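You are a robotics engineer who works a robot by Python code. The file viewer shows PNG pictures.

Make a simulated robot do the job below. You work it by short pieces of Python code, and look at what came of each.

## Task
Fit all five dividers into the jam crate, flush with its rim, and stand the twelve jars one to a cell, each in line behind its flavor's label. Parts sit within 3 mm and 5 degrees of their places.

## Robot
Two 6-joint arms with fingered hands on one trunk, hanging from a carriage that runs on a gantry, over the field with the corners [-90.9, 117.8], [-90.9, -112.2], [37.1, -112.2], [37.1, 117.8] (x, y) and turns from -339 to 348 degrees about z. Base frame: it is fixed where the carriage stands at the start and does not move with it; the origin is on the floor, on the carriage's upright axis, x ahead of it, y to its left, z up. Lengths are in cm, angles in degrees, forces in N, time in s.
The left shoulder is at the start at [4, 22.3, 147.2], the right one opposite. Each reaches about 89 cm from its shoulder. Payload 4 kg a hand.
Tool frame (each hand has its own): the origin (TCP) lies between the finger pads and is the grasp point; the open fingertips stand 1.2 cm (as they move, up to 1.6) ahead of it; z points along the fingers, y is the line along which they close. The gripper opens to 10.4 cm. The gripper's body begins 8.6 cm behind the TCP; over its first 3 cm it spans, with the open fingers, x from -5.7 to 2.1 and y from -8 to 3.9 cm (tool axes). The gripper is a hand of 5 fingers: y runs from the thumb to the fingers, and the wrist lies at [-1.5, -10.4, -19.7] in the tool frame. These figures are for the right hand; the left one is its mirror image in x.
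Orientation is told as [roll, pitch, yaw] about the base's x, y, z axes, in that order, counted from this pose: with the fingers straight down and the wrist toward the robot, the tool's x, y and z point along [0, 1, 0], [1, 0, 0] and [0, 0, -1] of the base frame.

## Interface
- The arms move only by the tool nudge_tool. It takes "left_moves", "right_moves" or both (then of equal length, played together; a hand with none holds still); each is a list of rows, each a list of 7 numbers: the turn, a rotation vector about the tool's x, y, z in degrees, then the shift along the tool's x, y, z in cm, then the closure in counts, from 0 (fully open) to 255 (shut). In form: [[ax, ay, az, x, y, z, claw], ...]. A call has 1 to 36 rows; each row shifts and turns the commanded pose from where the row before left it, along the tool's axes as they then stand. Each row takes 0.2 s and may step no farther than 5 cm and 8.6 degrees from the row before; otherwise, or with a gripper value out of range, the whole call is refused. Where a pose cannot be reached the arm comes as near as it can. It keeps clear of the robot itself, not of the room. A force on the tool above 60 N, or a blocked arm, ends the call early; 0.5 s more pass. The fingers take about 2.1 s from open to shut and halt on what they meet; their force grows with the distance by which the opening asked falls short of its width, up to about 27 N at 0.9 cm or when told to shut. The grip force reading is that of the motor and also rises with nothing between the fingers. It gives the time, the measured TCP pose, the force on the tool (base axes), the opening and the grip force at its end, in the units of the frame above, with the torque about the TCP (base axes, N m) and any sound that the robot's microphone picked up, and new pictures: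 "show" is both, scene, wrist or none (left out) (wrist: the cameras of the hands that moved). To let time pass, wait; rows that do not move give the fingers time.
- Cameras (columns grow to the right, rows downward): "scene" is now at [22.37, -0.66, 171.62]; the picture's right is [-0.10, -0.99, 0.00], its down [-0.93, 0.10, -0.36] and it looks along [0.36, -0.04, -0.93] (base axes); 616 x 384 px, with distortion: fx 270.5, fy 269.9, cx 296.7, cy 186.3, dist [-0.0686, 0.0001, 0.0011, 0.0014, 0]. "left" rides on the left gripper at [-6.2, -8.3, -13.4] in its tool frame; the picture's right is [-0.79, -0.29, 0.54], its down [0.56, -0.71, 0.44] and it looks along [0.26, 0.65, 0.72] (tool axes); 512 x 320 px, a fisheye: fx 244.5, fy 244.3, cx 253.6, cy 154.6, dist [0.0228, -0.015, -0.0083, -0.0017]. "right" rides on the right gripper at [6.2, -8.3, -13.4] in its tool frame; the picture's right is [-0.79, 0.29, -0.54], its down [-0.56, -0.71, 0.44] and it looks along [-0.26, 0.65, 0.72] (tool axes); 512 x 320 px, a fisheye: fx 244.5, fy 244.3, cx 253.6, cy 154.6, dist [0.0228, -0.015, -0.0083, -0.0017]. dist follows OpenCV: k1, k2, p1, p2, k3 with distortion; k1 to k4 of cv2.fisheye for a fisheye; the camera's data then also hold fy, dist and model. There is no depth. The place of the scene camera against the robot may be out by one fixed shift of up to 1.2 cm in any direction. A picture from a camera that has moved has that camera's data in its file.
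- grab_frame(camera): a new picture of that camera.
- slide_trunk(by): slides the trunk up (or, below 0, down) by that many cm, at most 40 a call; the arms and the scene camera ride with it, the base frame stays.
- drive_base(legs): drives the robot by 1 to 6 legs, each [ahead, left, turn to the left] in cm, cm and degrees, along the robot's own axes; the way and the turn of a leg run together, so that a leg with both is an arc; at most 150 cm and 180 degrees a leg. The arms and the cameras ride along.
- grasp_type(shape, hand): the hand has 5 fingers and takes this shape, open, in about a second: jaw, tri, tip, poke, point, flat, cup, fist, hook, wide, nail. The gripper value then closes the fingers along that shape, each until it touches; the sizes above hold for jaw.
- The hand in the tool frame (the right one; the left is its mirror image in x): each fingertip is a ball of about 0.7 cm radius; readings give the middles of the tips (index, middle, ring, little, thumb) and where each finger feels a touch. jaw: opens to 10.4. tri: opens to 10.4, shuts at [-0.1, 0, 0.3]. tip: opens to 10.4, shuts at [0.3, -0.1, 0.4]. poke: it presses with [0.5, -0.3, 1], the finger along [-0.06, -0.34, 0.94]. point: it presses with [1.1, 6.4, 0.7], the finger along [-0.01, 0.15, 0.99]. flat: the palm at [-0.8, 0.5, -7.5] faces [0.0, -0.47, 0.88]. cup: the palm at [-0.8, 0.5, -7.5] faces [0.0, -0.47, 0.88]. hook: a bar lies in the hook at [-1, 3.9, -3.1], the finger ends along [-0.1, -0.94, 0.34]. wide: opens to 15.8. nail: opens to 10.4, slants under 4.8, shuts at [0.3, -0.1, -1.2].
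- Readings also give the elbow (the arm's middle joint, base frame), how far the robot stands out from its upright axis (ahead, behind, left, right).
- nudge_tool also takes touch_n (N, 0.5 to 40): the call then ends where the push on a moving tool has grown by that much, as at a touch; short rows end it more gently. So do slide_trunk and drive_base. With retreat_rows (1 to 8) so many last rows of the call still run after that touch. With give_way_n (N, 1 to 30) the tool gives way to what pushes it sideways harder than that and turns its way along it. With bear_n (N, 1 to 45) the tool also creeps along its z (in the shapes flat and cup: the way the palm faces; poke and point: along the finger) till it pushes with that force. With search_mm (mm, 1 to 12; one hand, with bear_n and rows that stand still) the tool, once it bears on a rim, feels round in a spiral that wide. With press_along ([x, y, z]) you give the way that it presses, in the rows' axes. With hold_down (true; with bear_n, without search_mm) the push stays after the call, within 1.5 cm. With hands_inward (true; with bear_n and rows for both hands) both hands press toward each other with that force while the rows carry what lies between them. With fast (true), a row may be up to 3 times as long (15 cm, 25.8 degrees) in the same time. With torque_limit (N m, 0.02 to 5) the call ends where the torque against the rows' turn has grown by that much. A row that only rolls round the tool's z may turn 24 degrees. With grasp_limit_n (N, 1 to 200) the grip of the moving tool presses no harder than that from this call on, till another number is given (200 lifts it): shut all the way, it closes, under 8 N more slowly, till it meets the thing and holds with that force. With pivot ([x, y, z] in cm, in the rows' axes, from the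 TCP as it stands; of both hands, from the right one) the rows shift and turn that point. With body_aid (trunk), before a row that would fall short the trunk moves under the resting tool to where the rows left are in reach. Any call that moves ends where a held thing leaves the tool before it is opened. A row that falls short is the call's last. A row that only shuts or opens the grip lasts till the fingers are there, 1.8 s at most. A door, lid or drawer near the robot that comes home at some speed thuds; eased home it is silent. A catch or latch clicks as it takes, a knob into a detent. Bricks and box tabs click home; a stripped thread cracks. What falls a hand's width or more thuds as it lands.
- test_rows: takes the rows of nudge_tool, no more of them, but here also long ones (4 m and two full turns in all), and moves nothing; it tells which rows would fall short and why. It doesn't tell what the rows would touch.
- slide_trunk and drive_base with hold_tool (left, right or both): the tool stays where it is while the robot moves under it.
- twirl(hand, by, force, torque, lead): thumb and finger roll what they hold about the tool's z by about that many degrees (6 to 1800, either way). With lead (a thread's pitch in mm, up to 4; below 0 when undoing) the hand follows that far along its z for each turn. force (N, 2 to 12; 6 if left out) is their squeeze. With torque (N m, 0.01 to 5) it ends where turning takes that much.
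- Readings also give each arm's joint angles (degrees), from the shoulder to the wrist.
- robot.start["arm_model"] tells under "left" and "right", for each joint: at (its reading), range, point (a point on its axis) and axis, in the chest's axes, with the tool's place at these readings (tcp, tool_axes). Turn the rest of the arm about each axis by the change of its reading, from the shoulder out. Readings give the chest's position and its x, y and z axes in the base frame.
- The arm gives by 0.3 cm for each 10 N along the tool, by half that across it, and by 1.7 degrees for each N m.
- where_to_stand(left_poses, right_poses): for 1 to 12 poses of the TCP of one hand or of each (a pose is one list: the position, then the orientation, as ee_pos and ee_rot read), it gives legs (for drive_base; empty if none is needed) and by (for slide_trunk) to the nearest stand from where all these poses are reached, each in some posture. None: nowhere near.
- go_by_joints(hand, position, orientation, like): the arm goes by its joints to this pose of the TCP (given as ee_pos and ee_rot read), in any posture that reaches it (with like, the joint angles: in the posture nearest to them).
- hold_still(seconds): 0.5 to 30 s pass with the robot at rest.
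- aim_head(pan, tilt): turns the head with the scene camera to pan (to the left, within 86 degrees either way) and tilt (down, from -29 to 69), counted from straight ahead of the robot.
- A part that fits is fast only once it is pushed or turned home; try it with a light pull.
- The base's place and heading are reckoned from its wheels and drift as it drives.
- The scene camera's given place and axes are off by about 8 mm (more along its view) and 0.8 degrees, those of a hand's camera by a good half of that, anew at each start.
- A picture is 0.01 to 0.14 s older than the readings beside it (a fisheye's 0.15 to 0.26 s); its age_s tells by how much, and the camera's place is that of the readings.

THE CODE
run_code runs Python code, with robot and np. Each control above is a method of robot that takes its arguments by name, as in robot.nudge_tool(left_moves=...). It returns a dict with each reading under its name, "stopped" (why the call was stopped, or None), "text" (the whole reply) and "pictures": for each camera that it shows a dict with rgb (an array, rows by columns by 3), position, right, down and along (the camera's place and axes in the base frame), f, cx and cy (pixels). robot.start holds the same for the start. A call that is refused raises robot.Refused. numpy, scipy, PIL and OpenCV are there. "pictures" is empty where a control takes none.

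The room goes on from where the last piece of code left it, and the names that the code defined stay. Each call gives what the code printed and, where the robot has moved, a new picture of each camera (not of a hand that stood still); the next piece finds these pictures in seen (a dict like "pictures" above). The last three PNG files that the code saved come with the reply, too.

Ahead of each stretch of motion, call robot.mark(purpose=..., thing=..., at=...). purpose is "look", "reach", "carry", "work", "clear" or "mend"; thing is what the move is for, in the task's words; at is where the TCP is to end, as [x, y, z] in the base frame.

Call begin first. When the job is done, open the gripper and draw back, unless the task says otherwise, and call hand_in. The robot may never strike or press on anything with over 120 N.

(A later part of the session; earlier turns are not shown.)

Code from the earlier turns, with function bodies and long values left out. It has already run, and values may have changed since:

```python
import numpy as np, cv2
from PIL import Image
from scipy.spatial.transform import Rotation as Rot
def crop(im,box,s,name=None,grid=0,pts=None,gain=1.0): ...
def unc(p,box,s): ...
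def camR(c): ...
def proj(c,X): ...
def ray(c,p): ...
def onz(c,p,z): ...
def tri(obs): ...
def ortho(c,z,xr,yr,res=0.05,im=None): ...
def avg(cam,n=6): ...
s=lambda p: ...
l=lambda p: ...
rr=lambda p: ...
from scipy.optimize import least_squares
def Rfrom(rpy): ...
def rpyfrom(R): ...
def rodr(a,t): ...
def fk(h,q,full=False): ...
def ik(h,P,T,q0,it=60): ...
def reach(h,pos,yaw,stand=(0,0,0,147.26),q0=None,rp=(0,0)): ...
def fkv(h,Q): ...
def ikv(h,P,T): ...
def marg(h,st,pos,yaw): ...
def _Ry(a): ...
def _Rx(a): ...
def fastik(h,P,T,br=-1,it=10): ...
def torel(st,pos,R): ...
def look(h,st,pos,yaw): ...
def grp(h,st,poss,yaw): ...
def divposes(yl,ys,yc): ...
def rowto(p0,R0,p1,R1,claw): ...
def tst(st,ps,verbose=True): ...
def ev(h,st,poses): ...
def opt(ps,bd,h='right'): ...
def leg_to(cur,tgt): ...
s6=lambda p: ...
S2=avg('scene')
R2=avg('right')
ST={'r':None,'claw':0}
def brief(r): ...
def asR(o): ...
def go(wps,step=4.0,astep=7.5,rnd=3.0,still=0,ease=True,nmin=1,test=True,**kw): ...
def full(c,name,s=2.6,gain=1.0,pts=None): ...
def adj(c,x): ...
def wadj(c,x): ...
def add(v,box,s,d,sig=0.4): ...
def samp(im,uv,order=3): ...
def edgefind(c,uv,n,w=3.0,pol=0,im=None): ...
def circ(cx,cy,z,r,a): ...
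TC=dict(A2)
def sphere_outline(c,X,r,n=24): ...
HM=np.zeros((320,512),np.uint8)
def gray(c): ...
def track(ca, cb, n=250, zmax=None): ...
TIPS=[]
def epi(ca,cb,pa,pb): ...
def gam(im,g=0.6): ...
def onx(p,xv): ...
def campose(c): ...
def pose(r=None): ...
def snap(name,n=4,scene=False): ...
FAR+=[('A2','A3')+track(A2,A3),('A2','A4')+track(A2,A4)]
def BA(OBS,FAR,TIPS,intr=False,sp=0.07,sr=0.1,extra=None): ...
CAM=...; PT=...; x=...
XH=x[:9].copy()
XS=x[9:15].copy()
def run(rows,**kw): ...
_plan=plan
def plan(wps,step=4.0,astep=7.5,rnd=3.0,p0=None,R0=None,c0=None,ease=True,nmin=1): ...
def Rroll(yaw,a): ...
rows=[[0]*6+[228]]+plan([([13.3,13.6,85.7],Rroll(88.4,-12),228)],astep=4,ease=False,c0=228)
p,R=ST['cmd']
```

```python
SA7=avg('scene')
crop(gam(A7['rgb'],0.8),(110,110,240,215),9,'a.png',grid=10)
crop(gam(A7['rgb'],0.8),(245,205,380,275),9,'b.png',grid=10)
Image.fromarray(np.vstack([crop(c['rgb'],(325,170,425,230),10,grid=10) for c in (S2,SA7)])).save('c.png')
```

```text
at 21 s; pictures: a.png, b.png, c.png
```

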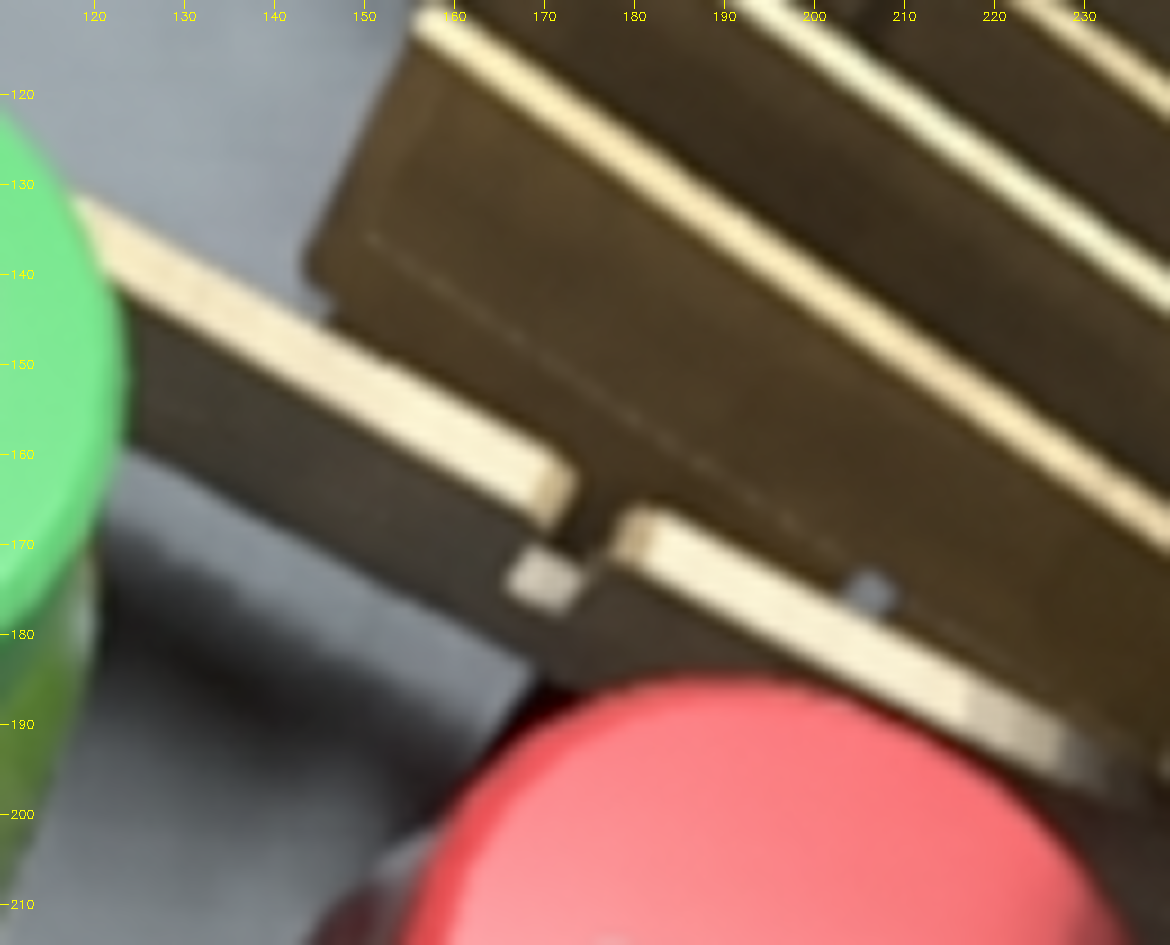

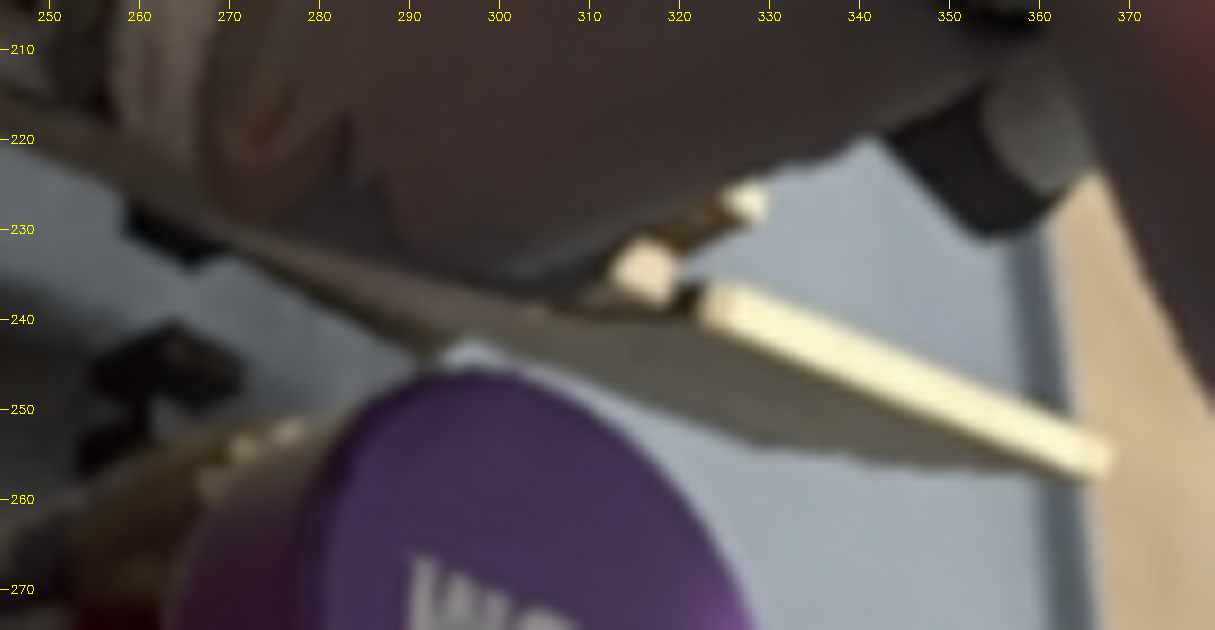

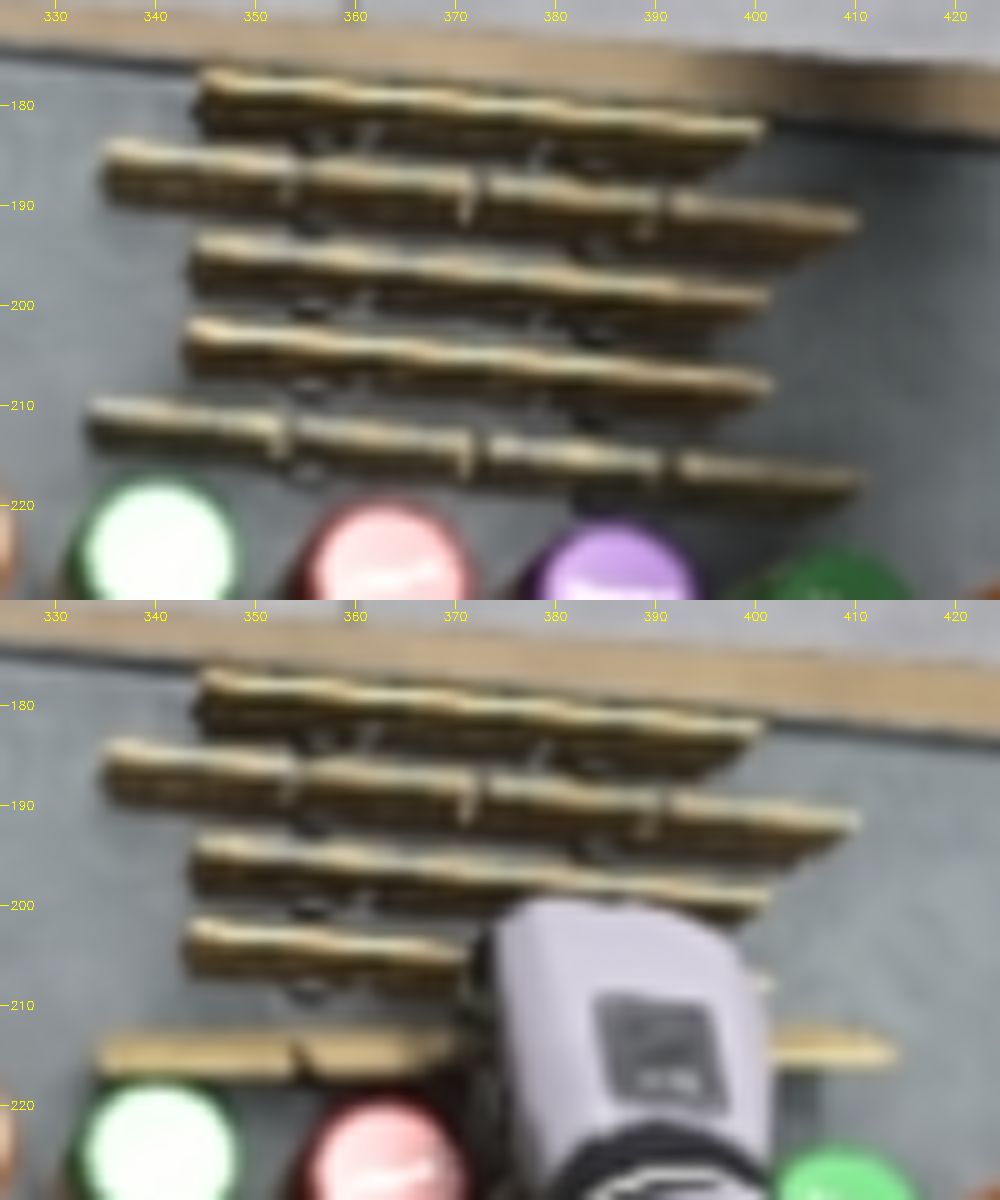

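```python
lib7=r'''
def lin(c):
    if '_lin' not in c: c['_lin']=(255*(np.clip(np.asarray(c['rgb'],np.float32),0,255)/255)**GAM).astype(np.float32)
    return c['_lin']
GAM=1.0
def profile(D,kind):
    L=D['L']-(0 if kind=='long' else D['p']/2); Lb=L-D['tab']; H=D['H']; Ht=D['Ht']; a=D['nw']/2; c=D['c']; cz=D['cz']; p=D['p']
    if kind=='long':
        P=[(-L,0)]
        for n in(-p,0,p): P+=[(n-a-c,0),(n-a,-cz),(n-a,-D['nd']),(n+a,-D['nd']),(n+a,-cz),(n+a+c,0)]
        P+=[(L,0),(L,-Ht),(Lb,-Ht),(Lb,-H),(-Lb,-H),(-Lb,-Ht),(-L,-Ht)]
    else:
        P=[(-L,0),(L,0),(L,-Ht),(Lb,-Ht),(Lb,-H)]
        for n in(p/2,-p/2): P+=[(n+a+c,-H),(n+a,-H+cz),(n+a,-H+D['nd']),(n-a,-H+D['nd']),(n-a,-H+cz),(n-a-c,-H)]
        P+=[(-Lb,-H),(-Lb,-Ht),(-L,-Ht)]
    return np.array(P)
def div_edges(D,kind):
    P=profile(D,kind); t=D['t']/2; A=np.c_[P[:,0],np.full(len(P),-t),P[:,1]]; B=A*[1,-1,1]
    return np.concatenate([np.stack([A,np.roll(A,-1,0)],1),np.stack([B,np.roll(B,-1,0)],1),np.stack([A,B],1)])
def div_boxes(D,kind):
    L=D['L']-(0 if kind=='long' else D['p']/2); Lb=L-D['tab']; H=D['H']; t=D['t']/2; a=D['nw']/2; p=D['p']; nd=D['nd']; c=D['c']; cz=D['cz']
    ns=[-p,0,p] if kind=='long' else [-p/2,p/2]
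    xs=[-Lb]+[v for n in ns for v in(n-a,n+a)]+[Lb]; B=[]
    for i in range(len(xs)-1):
        if i%2==0:
            c0=c if i>0 else 0; c1=c if i<len(xs)-2 else 0
            B.append((xs[i]+c0,xs[i+1]-c1,-t,t,-H,0)); B.append((xs[i],xs[i+1],-t,t,-H,-cz) if kind=='long' else (xs[i],xs[i+1],-t,t,-H+cz,0))
        else: B.append((xs[i]-.05,xs[i+1]+.05,-t,t,-H,-nd) if kind=='long' else (xs[i]-.05,xs[i+1]+.05,-t,t,-H+nd,0))
    B+=[(-L,-Lb+.1,-t,t,-D['Ht'],0),(Lb-.1,L,-t,t,-D['Ht'],0)]
    return np.array(B)
def P6(v): return np.array(v[:3],float),Rot.from_euler('xyz',v[3:6],degrees=True).as_matrix()
def to6(p,R): return np.r_[p,Rot.from_matrix(R).as_euler('xyz',degrees=True)]
def hidden(X,cam,occ,eps=0.012):
    h=np.zeros(len(X),bool)
    for kind,pr,B in occ:
        p,R=pr; a=(X-p)@R; d=((cam-p)@R)-a
        if kind=='box':
            lo=B[:,0::2]+eps; hi=B[:,1::2]-eps; d=np.where(abs(d)<1e-9,1e-9,d)
            t1=(lo[None]-a[:,None])/d[:,None]; t2=(hi[None]-a[:,None])/d[:,None]
            tn=np.minimum(t1,t2).max(2); tf=np.maximum(t1,t2).min(2); h|=((tn<tf)&(tf>0)&(tn<1)).any(1)
        else:
            r,z0,z1=B; t0=np.clip((z0-a[:,2])/d[:,2],0,1); t1=np.clip((z1-a[:,2])/d[:,2],0,1)
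            t=np.clip(-(a[:,:2]*d[:,:2]).sum(1)/(d[:,:2]**2).sum(1),np.minimum(t0,t1),np.maximum(t0,t1)); h|=(np.linalg.norm(a[:,:2]+t[:,None]*d[:,:2],axis=1)<r)&(abs(t1-t0)>1e-6)
    return h
HM2=np.zeros((320,512),np.uint8)
cv2.fillPoly(HM2,[np.array([(233,225),(236,185),(250,155),(268,126),(300,100),(320,85),(345,87),(400,108),(470,135),(512,115),(512,320),(415,320),(385,270),(366,236),(350,236),(338,228),(320,245),(303,255),(270,248),(245,240)])],255)
HM2[np.hypot(*(np.mgrid[:320,:512][::-1]-np.array([254,155])[:,None,None]))>266]=255
def measure(c,E,occ,sp=0.25,w=2.0,mask=None,minst=6,trim=1.2,sep=1.8):
    # E: (n,2,3) world segments -> edge index, fraction, found pixel, normal, strength
    ii=[];ff=[]
    ln=np.linalg.norm(E[:,1]-E[:,0],axis=1); lp=np.linalg.norm(proj(c,E[:,1])-proj(c,E[:,0]),axis=1)
    for i in range(len(E)):
        if lp[i]<2*trim+0.3: continue
        m=trim/lp[i]; n=max(1,int(min(ln[i]/sp,lp[i]/1.5))); f=m+(1-2*m)*(np.arange(n)+0.5)/n; ii+=[i]*n; ff+=list(f)
    ii=np.array(ii,int); ff=np.array(ff); d=E[ii,1]-E[ii,0]; X=E[ii,0]+ff[:,None]*d
    uv=proj(c,X); t=proj(c,X+1e-3*d/ln[ii,None])-uv; t/=np.linalg.norm(t,axis=1)[:,None]; n=np.c_[-t[:,1],t[:,0]]
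    Hh,Ww=c['rgb'].shape[:2]; ok=(uv[:,0]>3)&(uv[:,0]<Ww-4)&(uv[:,1]>3)&(uv[:,1]<Hh-4)&((X-c['position'])@c['along']>1)
    if mask is None and c['model']=='fisheye': mask=c.get('mask',HM2)
    if mask is not None: ok&=mask[np.clip(uv[:,1],0,Hh-1).astype(int),np.clip(uv[:,0],0,Ww-1).astype(int)]==0
    ok&=~hidden(X,c['position'],occ)
    ii,ff,uv,n=ii[ok],ff[ok],uv[ok],n[ok]
    if len(ii)==0: return ii,ff,uv,n,ff,uv
    q,st=edgefind(c,uv,n,w+0.3,im=lin(c)); ok=st>minst
    # drop samples with a near parallel neighbour edge
    D_=uv[:,None]-uv[None]; dn=abs((D_*n[:,None]).sum(2)); dt=abs(D_[...,0]*n[:,None,1]-D_[...,1]*n[:,None,0])
    near=(dn<sep)&(dn>0.02)&(dt<2.0)&(abs(n@n.T)>0.95)&(ii[:,None]!=ii[None]); ok&=~near.any(1)
    return ii[ok],ff[ok],q[ok],n[ok],st[ok],uv
def eres(c,E,m):
    ii,ff,q,n=m[:4]
    if len(ii)==0: return np.zeros(0)
    X=E[ii,0]+ff[:,None]*(E[ii,1]-E[ii,0]); return ((proj(c,X)-q)*n).sum(1)
def xf(pr,E): return E@pr[1].T+pr[0]
def overlay(c,ms,box,s,name=None,g=0.8):
    im=crop(255*(np.clip(c['rgb'],0,255)/255)**g,box,s,grid=10)
    T=lambda p:(int(round((p[0]-box[0]+0.5)*s-0.5)),int(round((p[1]-box[1]+0.5)*s-0.5)))
    for m in ms:
        for p in m[5]: cv2.circle(im,T(p),1,(0,255,255),-1)
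        for p in m[2]: cv2.circle(im,T(p),1,(255,0,0),-1)
    if name: Image.fromarray(im).save(name)
    return im
'''
open('lib7.py','w').write(lib7); exec(lib7)
D=dict(L=12.9,tab=0.55,H=4.9,Ht=3.3,t=0.5,p=6.28,nw=0.62,nd=2.5,c=0.15,cz=0.2)
KIND=dict(d1='short',d2='long',d3='short',d4='short',d5='long')
DP={k:np.r_[(PT[k+'a']+PT[k+'b'])/2,0,0,-1.68] for k in KIND}
JZ=88.1
JAR={}
cs=adj(S2,XS); 
for n,p in dict(j11=(195,408),j9=(357,425),j7=(517,440),j5=(679,456),j3=(838,472),j1=(996,487),j12=(183,581),j10=(348,599),j8=(514,615),j6=(680,632),j4=(845,648),j2=(1007,663)).items():
    JAR[n]=onz(cs,unc(p,(290,165),7),JZ)[0]
print({k:v.round(2).tolist() for k,v in JAR.items()})
def jocc(r=2.75): return [('cyl',(v*[1,1,0],np.eye(3)),(r,80,JZ+0.1)) for v in JAR.values()]
def rack_occ(D,DP): return [('box',P6(DP[k]),div_boxes(D,KIND[k])) for k in DP]+jocc()
c=CAM['A3']; ms=[measure(c,xf(P6(DP[k]),div_edges(D,KIND[k])),rack_occ(D,DP)) for k in DP]; overlay(c,ms,(85,35,305,215),5.5,'a.png')
c=CAM['A1']; c['mask']=HM; ms=[measure(c,xf(P6(DP[k]),div_edges(D,KIND[k])),rack_occ(D,DP)) for k in DP]; overlay(c,ms,(40,110,270,320),5.5,'b.png')
```

```text
{'j11': [-4.74, 8.86, 88.1], 'j9': [2.53, 8.6, 88.1], 'j7': [9.67, 8.43, 88.1], 'j5': [16.91, 8.2, 88.1], 'j3': [24.04, 7.95, 88.1], 'j1': [31.17, 7.74, 88.1], 'j12': [-4.87, 1.11, 88.1], 'j10': [2.29, 0.85, 88.1], 'j8': [9.48, 0.67, 88.1], 'j6': [16.66, 0.42, 88.1], 'j4': [23.83, 0.2, 88.1], 'j2': [30.93, -0.02, 88.1]}
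at 21 s; pictures: a.png, b.png
```

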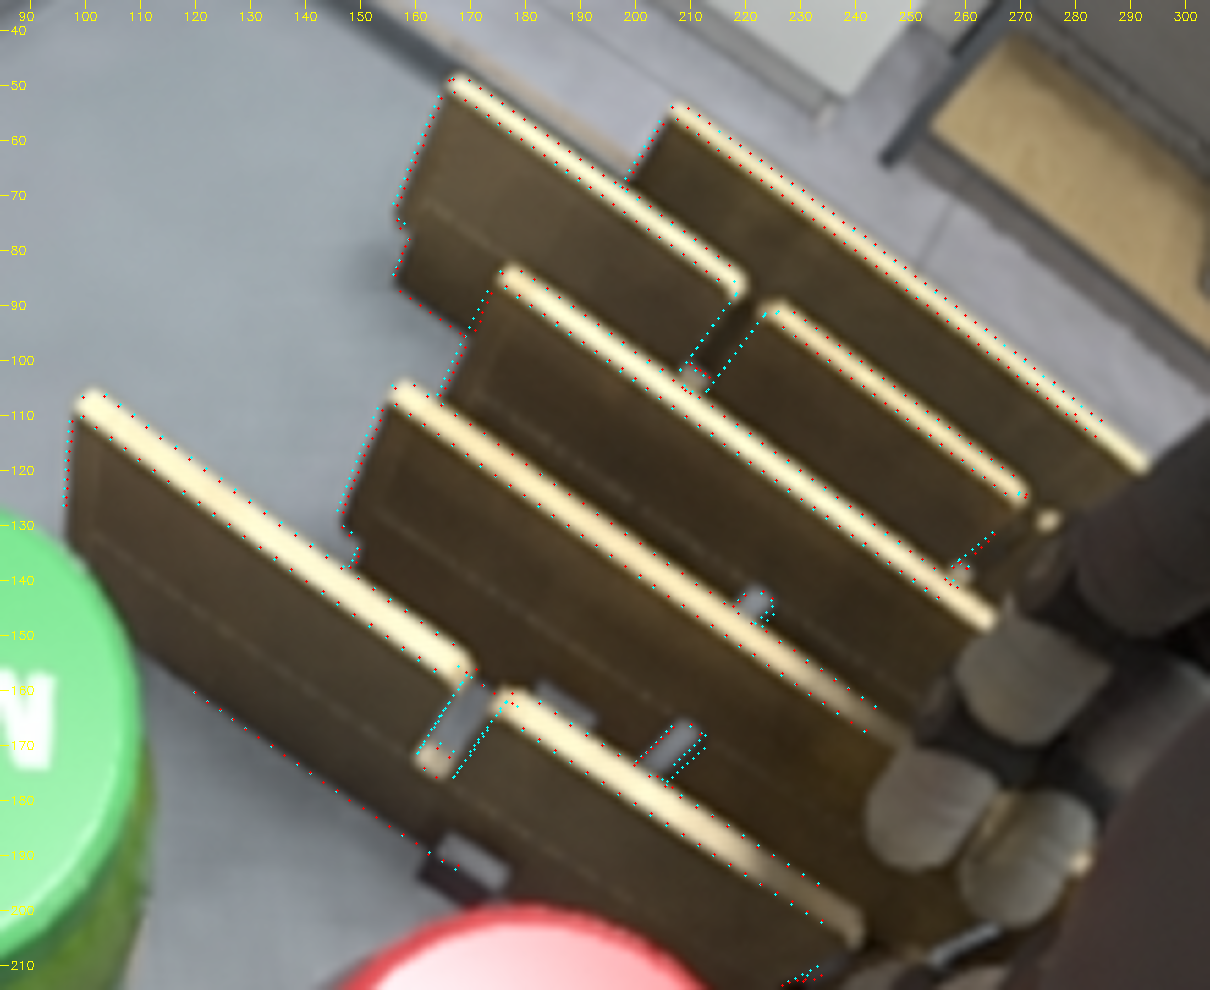

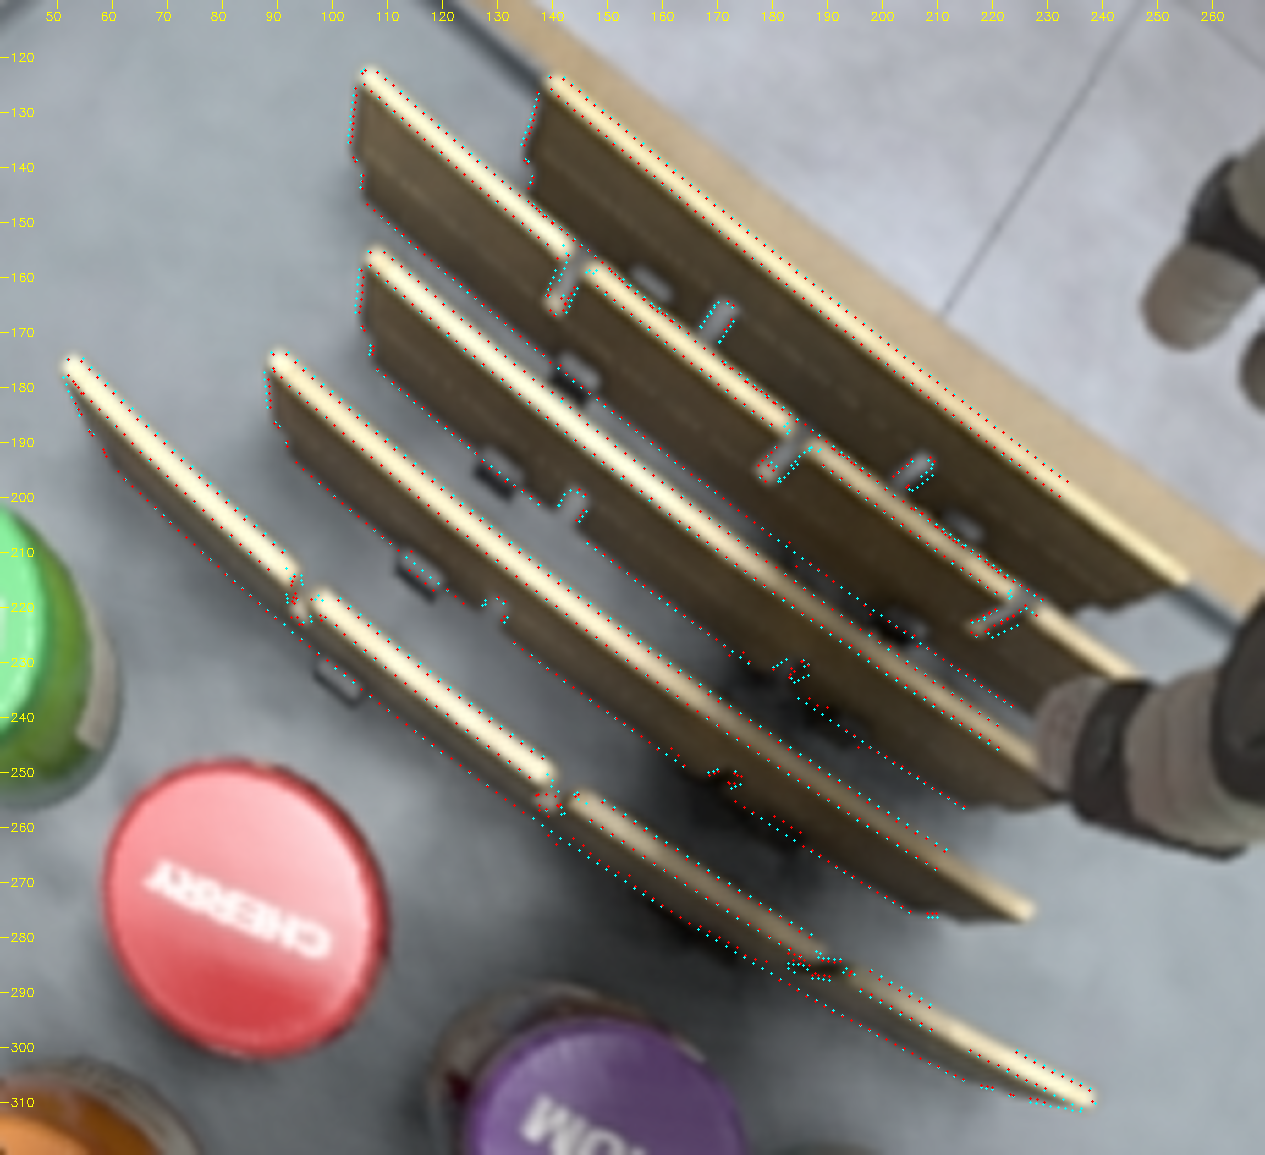

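```python
for c in(R2,A1): c['mask']=HM
hv=['R2','A1','A2','A3','A4','A6','A7']; dk=list(D); ks=list(KIND)
def unpack(x):
    Dn=dict(zip(dk,x[:10])); P={k:np.r_[x[11+3*i:13+3*i],x[10],0,0,x[13+3*i]] for i,k in enumerate(ks)}
    C={v:wadj(adj(globals()[v],x[26:35]),x[35+6*i:41+6*i]) for i,v in enumerate(hv)}; return Dn,P,C
x=np.r_[[D[k] for k in dk],85.45,np.concatenate([DP[k][[0,1,5]] for k in ks]),XH,np.zeros(6*len(hv))]
x00=x.copy()
for it,w in enumerate((2.5,2,1.5)):
    Dn,P,C=unpack(x); M={}
    for v in hv:
        use=[k for k in ks if not(k=='d5' and v=='A7')]
        occ=rack_occ(Dn,P)
        if v=='A7': occ.append(('box',P6([13.3,14,87.3,25,0,3]),np.array([[-13,13,-1,1,-5,0.5]])))
        for k in use: M[v,k]=measure(C[v],xf(P6(P[k]),div_edges(Dn,KIND[k])),occ,w=w,sp=0.4,minst=12)
    def res(x):
        Dn,P,C=unpack(x); E={k:xf(P6(P[k]),div_edges(Dn,KIND[k])) for k in ks}
        out=[eres(C[v],E[k],m)/0.5 for (v,k),m in M.items()]
        for a,b,pa,pb in FAR: out.append(epi(C[a],C[b],pa,pb)/0.35)
        tc=adj(TC,x[26:35]); out.append(np.concatenate([(proj(tc,t[0])[0]-t[1])/t[2] for t in TIPS]))
        out.append(x[26:35]/np.r_[[0.3]*3,0.27,0.27,0.5,0.002,0.5,0.5]); out.append(x[35:]/np.tile([0.1]*3+[0.07]*3,len(hv)))
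        out.append([(x[10]-85.55)/0.07,(x[24]-13.72)/0.1]); out.append((x[:10]-x00[:10])/0.3)
        return np.concatenate(out)
    r_=least_squares(res,x,loss='soft_l1',f_scale=1.0,x_scale='jac',max_nfev=12); x=r_.x; print(len(r_.fun),round(r_.cost,1),np.median(abs(r_.fun)))
Dn,P,C=unpack(x); print({k:round(v,3) for k,v in Dn.items()}); print({k:v.round(2).tolist() for k,v in P.items()}); print(x[26:35].round(3)); print(x[35:].reshape(-1,6).round(2))
```

```text
3515 1529.8 0.39379258079143264
3402 1098.5 0.3302592904427998
3393 711.2 0.3059579497191623
{'L': np.float64(12.802), 'tab': np.float64(0.515), 'H': np.float64(4.89), 'Ht': np.float64(3.436), 't': np.float64(0.446), 'p': np.float64(6.283), 'nw': np.float64(0.535), 'nd': np.float64(2.542), 'c': np.float64(0.012), 'cz': np.float64(0.123)}
{'d1': [13.66, 26.12, 85.53, 0.0, 0.0, -1.6], 'd2': [13.56, 23.05, 85.53, 0.0, 0.0, -1.69], 'd3': [13.48, 19.95, 85.53, 0.0, 0.0, -1.68], 'd4': [13.41, 16.85, 85.53, 0.0, 0.0, -1.74], 'd5': [13.33, 13.74, 85.53, 0.0, 0.0, -1.69]}
[ 0.027  0.305  0.322 -0.419  0.072 -0.743 -0.008 -1.975  0.624]
[[-0.   -0.12  0.05 -0.07 -0.02 -0.01]
 [ 0.04  0.03  0.01  0.01  0.03  0.07]
 [-0.04  0.09  0.07  0.06  0.03  0.  ]
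 [-0.04  0.01 -0.   -0.    0.01  0.03]
 [ 0.14 -0.13 -0.06 -0.01 -0.09  0.01]
 [-0.    0.08 -0.16  0.01  0.02 -0.03]
 [ 0.   -0.    0.01 -0.01 -0.02 -0.03]]
at 21 s; pictures: none, as the robot has not moved
```

```python
D=dict(Dn); D['c']=0.12; D['cz']=0.2; XH=x[26:35].copy(); DP={k:v.copy() for k,v in P.items()}; CAM=C; xr=x.copy()
def fitdiv(c,v0,kind,occ=[],ws=(3,2,1.5),pts=None,prior=None,minst=10,verbose=True):
    v=np.array(v0,float); E0=div_edges(D,kind); B=div_boxes(D,kind)
    if pts is not None:
        X=np.array([p[0] for p in pts],float); uv=np.array([p[1] for p in pts],float)
        v=least_squares(lambda v:np.r_[(proj(c,xf(P6(v),X))-uv).ravel(),(v-v0)/np.r_[[3]*3,[30]*3]],v).x
    for w in ws:
        m=measure(c,xf(P6(v),E0),occ+[('box',P6(v),B)],w=w,minst=minst)
        f=lambda u:np.r_[eres(c,xf(P6(u),E0),m)/0.4,(prior(u) if prior else []),(u-v)/np.r_[[1]*3,[10]*3]]
        r_=least_squares(f,v,loss='soft_l1'); v=r_.x
    sd=np.sqrt(np.diag(np.linalg.inv(r_.jac.T@r_.jac)))
    if verbose: print('div',v.round(2),'sd',sd.round(2),'n',len(m[0]),'med',np.median(abs(r_.fun)).round(2))
    return v,m
c=CAM['A7']; p_=D['p']
pts=[((-p_,0,0),(176,166.5)),((-p_,0,-D['nd']),(170,173.8)),((p_,0,0),(320.7,237)),((D['L'],0,0),(367.5,255.5)),((D['L']-D['tab'],-0.22,-D['H']),(328,254))]
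v,m=fitdiv(c,[13.3,13.3,87,25,0,3],'long',jocc(2.65),pts=pts); overlay(c,[m],(100,110,380,275),4.5,'a.png')
pr=P6(v)
for nm,X in dict(a_top=(-12.8,0,0),b_top=(12.8,0,0),a_bot=(-12.3,0,-4.9),b_bot=(12.3,0,-4.9),c_bot=(0,0,-4.9)).items(): print(nm,xf(pr,np.array(X)).round(2),proj(adj(SA7,XS),xf(pr,np.array(X))).round(1))
def toolpose(c,XH_=None):
    t_=adj(TC,XH if XH_ is None else XH_); Rt=camR(c)@camR(t_).T; return c['position']-Rt@t_['position'],Rt
pt,Rt=toolpose(c); print('tool',pt.round(2),rpyfrom(Rt).round(2)); print('fingers in divider frame',((pt+np.array(A7['r']['right_fingertips'])[[0,1,4]]@Rt.T-pr[0])@pr[1]).round(2))
```

```text
div [13.46 13.04 86.62 25.82 -4.38  2.16] sd [0.03 0.09 0.1  0.16 0.37 0.32] n 147 med 0.25
a_top [ 0.7  12.56 85.65] [[334.2 214.8]]
b_top [26.21 13.52 87.6 ] [[414.2 215.7]]
a_bot [ 1.46 14.72 81.29] [[335.1 212.4]]
b_bot [25.97 15.65 83.16] [[407.9 213.2]]
c_bot [13.71 15.18 82.22] [[371.3 212.8]]
tool [13.4  13.53 86.57] [ -0.24 -11.97  88.34]
fingers in divider frame [[-0.64  0.44 -0.45]
 [ 1.04  0.53 -0.54]
 [ 0.05  0.09 -0.32]]
at 21 s; pictures: a.png
```

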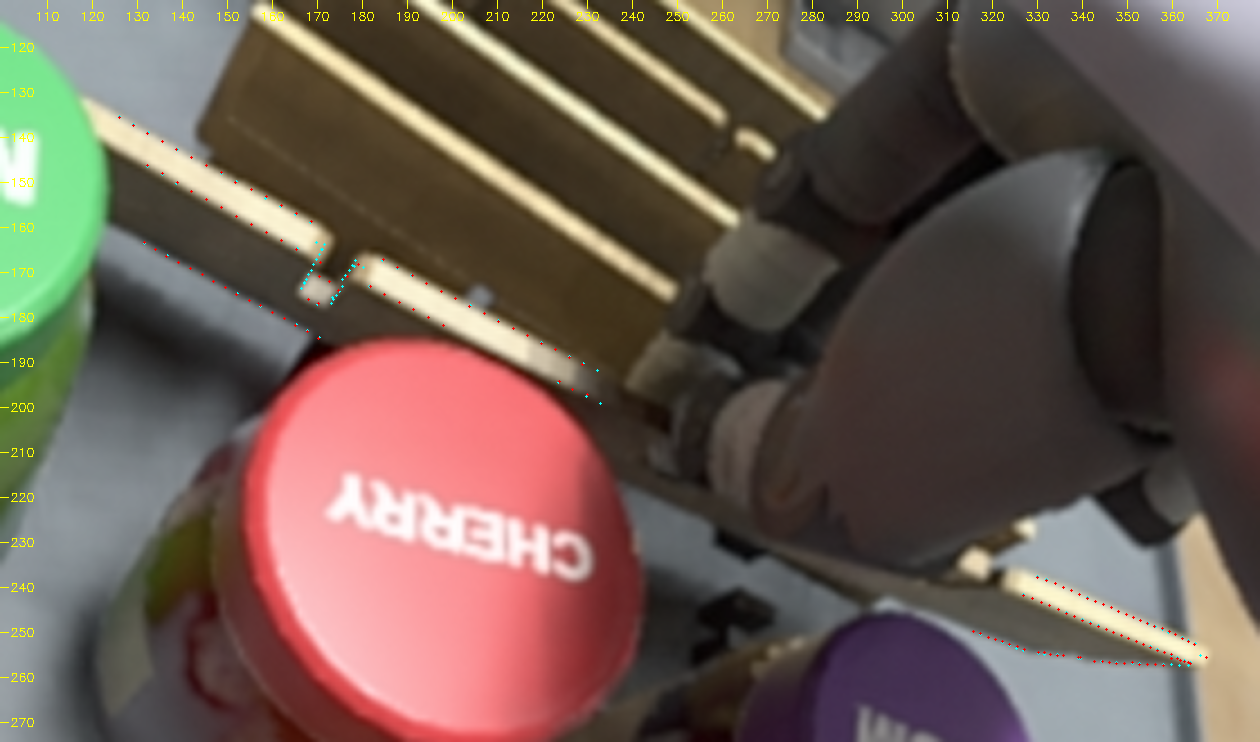

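```python
def inhand(c,v):
    pt,Rt=toolpose(c); p,R=P6(v); return Rt.T@(p-pt),Rt.T@R
def hand_for(ih,v):
    p,R=P6(v); Rt=R@ih[1].T; return p-Rt@ih[0],Rt
def show_ih(ih): print('in hand',ih[0].round(2),Rot.from_matrix(np.diag([-1,1,-1.]).T@ih[1]).as_euler('xyz',degrees=True).round(2))
IH=inhand(c,v); show_ih(IH)
tgt=[13.33,13.74,87.0,0,0,-1.69]; pt,Rt=hand_for(IH,tgt); print(pt,rpyfrom(Rt))
robot.mark(purpose='mend',thing='long divider',at=[float(a) for a in pt])
go([(pt,Rt,255)],astep=6,step=1,still=1,grasp_limit_n=11); snap('A8')
c=adj(A8,XH); p_,R_=toolpose(c); v0=to6(p_+R_@IH[0],R_@IH[1]); print(v0.round(2))
v,m=fitdiv(c,v0,'long',jocc(2.65),ws=(4,3,2,1.5)); show_ih(inhand(c,v)); overlay(c,[m],(70,80,390,310),4,'a.png')
```

```text
in hand [-0.07 -0.46 -0.16] [13.87 -3.25  4.64]
[13.29776731 14.15944327 86.73890972] [ 2.08992827 14.0906112  83.52973705]
t 23.4 stop: None pos [13.31, 14.11, 86.62] rot [1.9, 14.3, 83.2] F [0.3, -0.5, 0.3] T [0.01, -0.02, 0.02] w 0.0 g 11.0
    right_fingertips: [[0.54, 0.16, 0.25], [-0.98, 0.27, 0.3], [-2.66, -0.44, -6.58], [-4.31, -0.71, -7.07], [-0.14, -0.28, 0.16]]
    right_touch: [[0.46, -0.31, 0.4], [-1.12, -0.1, 0.49], -, -, [-0.16, -0.52, 0.09]]
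    right_joint angles: [3.8, -0.8, 0.0, 81.8, -6.6, -63.4, 19.7]
    right joints allow a turn about the tool's z of: [100.0, -100.0]
    cmd [13.3  14.16 86.74] [ 2.09 14.09 83.53]
A8 cam-based pose [13.57 13.97 86.72] [ 1.78 14.27 83.17]
[13.6  13.56 86.98 -0.21 -0.29 -1.98]
div [13.48 13.39 87.18  2.64  0.67 -3.47] sd [0.03 0.01 0.04 0.08 0.19 0.05] n 216 med 0.24
in hand [ 0.03 -0.69 -0.3 ] [16.78 -1.95  3.43]
at 23 s; pictures: scene, right, a.png
```

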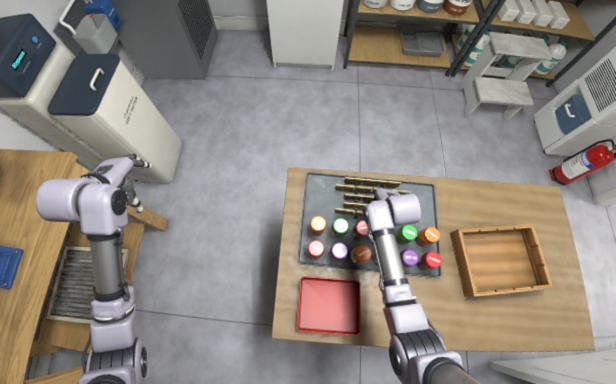

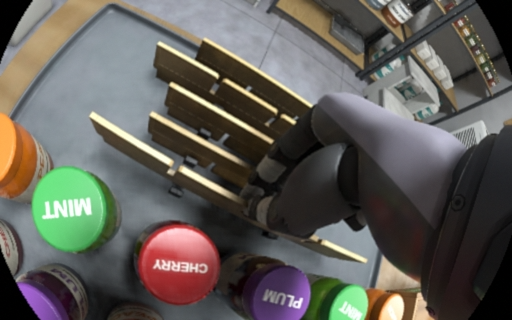

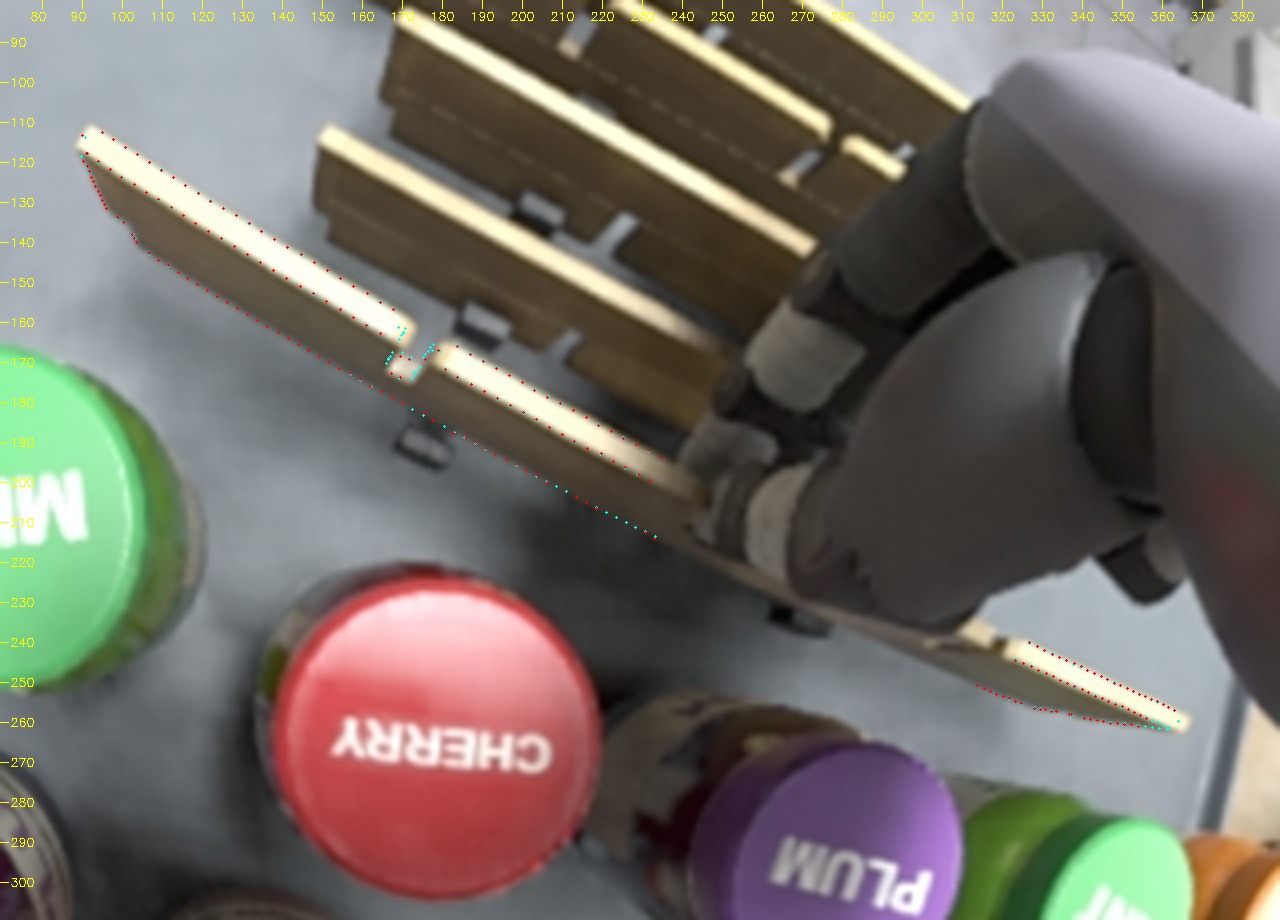

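```python
IH=inhand(c,v); CAM['A8']=c
tgt=[14.3,13.9,88.5,0,0,-1.69]; pt,Rt=hand_for(IH,tgt); print(pt,rpyfrom(Rt))
robot.mark(purpose='carry',thing='long divider',at=[56.5,5,88])
go([(pt,Rt,255)],astep=3,step=0.7,still=2); snap('A9')
def held(c,kind,occ=[],ih=None,ws=(3,2,1.5)):
    ih=ih or IH; p_,R_=toolpose(c); v0=to6(p_+R_@ih[0],R_@ih[1]); v,m=fitdiv(c,v0,kind,occ,ws=ws); show_ih(inhand(c,v)); return v,m
c=adj(A9,XH); v,m=held(c,'long',jocc(2.65)); overlay(c,[m],(70,80,390,310),4,'a.png')
# crate from the scene camera
cs=adj(SA2,XS); b=(440,215)
for n,p in dict(oNL=(186,141),iNL=(229,178),oFL=(932,90),iFL=(912,131),oFR=(1128,722),iFR=(1086,692),oNR=(343,817),gL1=(397,159),gL2=(573,147),gL3=(742,135),gR1=(557,759),gR2=(741,740),gR3=(922,722),gF1=(970,307),gF2=(1035,501)).items():
    print(n,onz(cs,unc(p,b,10),85.6).round(2))
```

```text
[14.3779236  14.4663104  88.01641086] [ 0.91068849 16.86771107 84.72519248]
t 24.9 stop: None pos [14.41, 14.56, 87.8] rot [0.6, 17.0, 84.4] F [0.6, 0.0, -0.6] T [0.01, -0.01, 0.01] w 0.0 g 11.4
    right_mean force: [-0.22, -0.36, -0.39]
    right_fingertips: [[0.54, 0.16, 0.25], [-0.98, 0.27, 0.3], [-2.66, -0.44, -6.58], [-4.31, -0.71, -7.07], [-0.14, -0.28, 0.16]]
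    right_touch: [[0.48, -0.31, 0.4], [-1.02, -0.24, 0.39], -, -, [-0.14, -0.54, 0.1]]
    right_joint angles: [5.6, 0.7, 0.0, 82.6, -4.4, -68.8, 17.3]
    right joints allow a turn about the tool's z of: [100.0, -100.0]
    cmd [14.38 14.47 88.02] [ 0.91 16.87 84.73]
A9 cam-based pose [14.42 14.42 87.97] [ 0.88 16.93 84.39]
div [14.33 13.86 88.45  0.03 -0.14 -2.02] sd [0.02 0.01 0.04 0.08 0.18 0.04] n 222 med 0.24
in hand [ 0.04 -0.69 -0.29] [16.88 -2.05  3.4 ]
oNL [[41.37 10.73 85.6 ]]
iNL [[42.66  9.58 85.6 ]]
oFL [[68.24 14.08 85.6 ]]
iFL [[67.15 12.6  85.6 ]]
oFR [[70.67 -6.39 85.6 ]]
iFR [[69.36 -5.5  85.6 ]]
oNR [[ 43.76 -10.05  85.6 ]]
gL1 [[48.51 10.57 85.6 ]]
gL2 [[54.73 11.34 85.6 ]]
gL3 [[60.87 12.1  85.6 ]]
gR1 [[50.89 -8.08 85.6 ]]
gR2 [[57.09 -7.3  85.6 ]]
gR3 [[63.37 -6.57 85.6 ]]
gF1 [[67.92  6.7  85.6 ]]
gF2 [[68.85  0.45 85.6 ]]
at 25 s; pictures: scene, right, a.png
```

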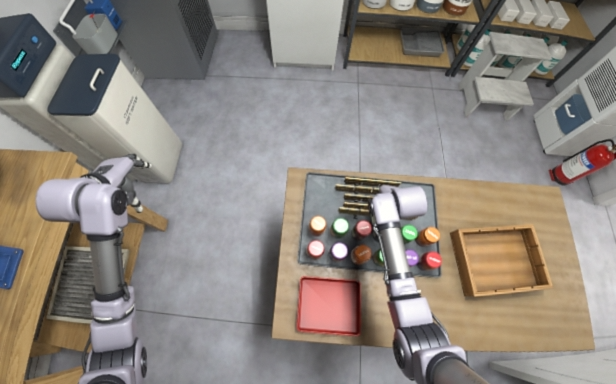

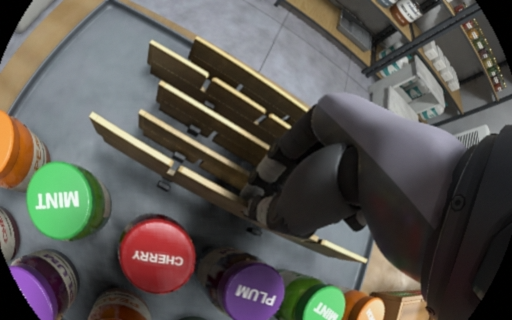

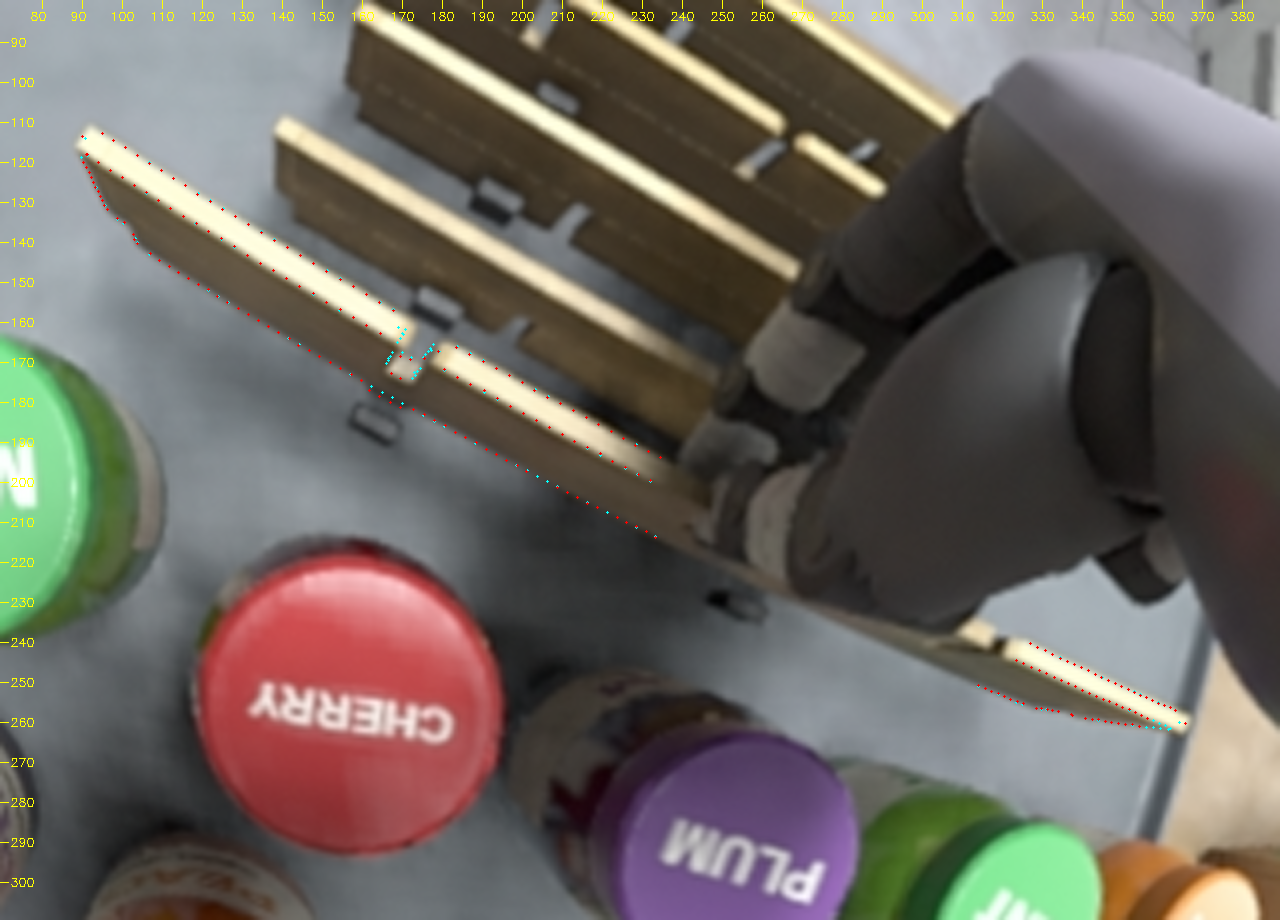

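```python
IH=inhand(c,v); CAM['A9']=c
CR6=np.array([55.9,2.0,85.6,0,0,7.0])
def crate_pt(u,v_,w=0,cr=None): return xf(P6(CR6 if cr is None else cr),np.array([u,v_,w],float))
def stand():
    r=ST['r']; ax=r['chest axes'][0]; return [r['chest position'][0],r['chest position'][1],np.degrees(np.arctan2(ax[1],ax[0])),r['chest position'][2]]
def jq(p,R,st=None):
    Q,m=fastik('right',*torel(st or stand(),p,R),it=20); return Q[0].round(0),round(m[0])
for s_ in(-1,1):
    for z in(0,6):
        print(s_,z,jq(*hand_for(IH,np.r_[crate_pt(0,s_*3.14,z),0,0,7])),jq(crate_pt(3,s_*3.14,z),Rroll(97,-4)),jq(crate_pt(-3,s_*3.14,z),Rroll(97,-4)))
```

```text
-1 0 (array([-16.,  52.,  60.,  75., -40., -28.]), 23) (array([-17.,  55.,  44., 132., -34., -85.]), 20) (array([-32.,  57.,  68., 129., -17., -72.]), 9)
-1 6 (array([-32.,  64.,  76.,  80., -33., -13.]), 11) (array([-36.,  68.,  61., 153., -24., -85.]), 7) (array([ -47.,   73.,   74.,  175.,  -13., -100.]), -11)
1 0 (array([  3.,  46.,  47.,  67., -47., -34.]), 25) (array([ -1.,  51.,  35., 115., -38., -79.]), 13) (array([-20.,  52.,  66., 100., -21., -51.]), 13)
1 6 (array([-12.,  56.,  67.,  70., -47., -18.]), 19) (array([-22.,  63.,  61., 120., -26., -61.]), 12) (array([-35.,  63.,  81.,  92., -11., -27.]), 3)
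at 25 s; pictures: none, as the robot has not moved
```

```python
def W(v,claw=255,ih=None):
    p,R=hand_for(ih or IH,np.array(v,float)); return (p,R,claw)
robot.mark(purpose='carry',thing='long divider',at=[56.3,-0.6,85.2])
go([W([19,13.8,94.3,0,0,-1.7]),W([36,9,95,0,0,2]),W([48,3,95,0,0,5])],step=3.5,still=1); snap('B1')
go([W(np.r_[crate_pt(0,-3.14,6.6),0,0,7])],step=2.2,still=1); snap('B2',scene=True)
full(B1,'a.png'); full(B2,'b.png')
```

```text
t 28.1 stop: None pos [47.73, 3.45, 94.65] rot [0.9, 17.1, 90.9] F [-0.6, 0.3, 0.1] T [0.01, 0.03, 0.01] w 0.0 g 8.2
    right_fingertips: [[0.53, 0.16, 0.24], [-0.98, 0.27, 0.3], [-2.66, -0.44, -6.58], [-4.31, -0.71, -7.07], [-0.14, -0.28, 0.16]]
    right_touch: [[0.49, -0.29, 0.37], [-1.01, -0.24, 0.39], -, -, [-0.14, -0.48, 0.06]]
    right_joint angles: [-35.3, 66.2, 0.0, 94.4, 56.7, -37.3, 19.4]
    right joints allow a turn about the tool's z of: [140.0, -80.0]
    cmd [48.02  3.57 94.52] [ 1.02 16.97 91.44]
B1 cam-based pose [47.92  3.33 94.69] [ 1.01 17.15 90.95]
t 29.9 stop: None pos [56.12, -0.5, 91.82] rot [0.8, 17.0, 93.1] F [0.4, -0.7, 0.1] T [0.03, 0.04, 0.02] w 0.0 g 8.1
    right_fingertips: [[0.53, 0.16, 0.24], [-0.98, 0.27, 0.3], [-2.66, -0.44, -6.58], [-4.31, -0.71, -7.07], [-0.14, -0.28, 0.16]]
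    right_touch: [[0.5, -0.31, 0.38], [-1.01, -0.22, 0.43], -, -, [-0.13, -0.51, -0.03]]
    right_joint angles: [-35.4, 66.7, 0.0, 78.8, 79.9, -31.2, -9.5]
    right joints allow a turn about the tool's z of: [0.0, -40.0]
    cmd [56.28 -0.54 91.72] [ 1.02 16.97 93.44]
B2 cam-based pose [56.18 -0.66 91.99] [ 0.8  17.05 93.07]
at 30 s; pictures: scene, right, a.png, b.png
```

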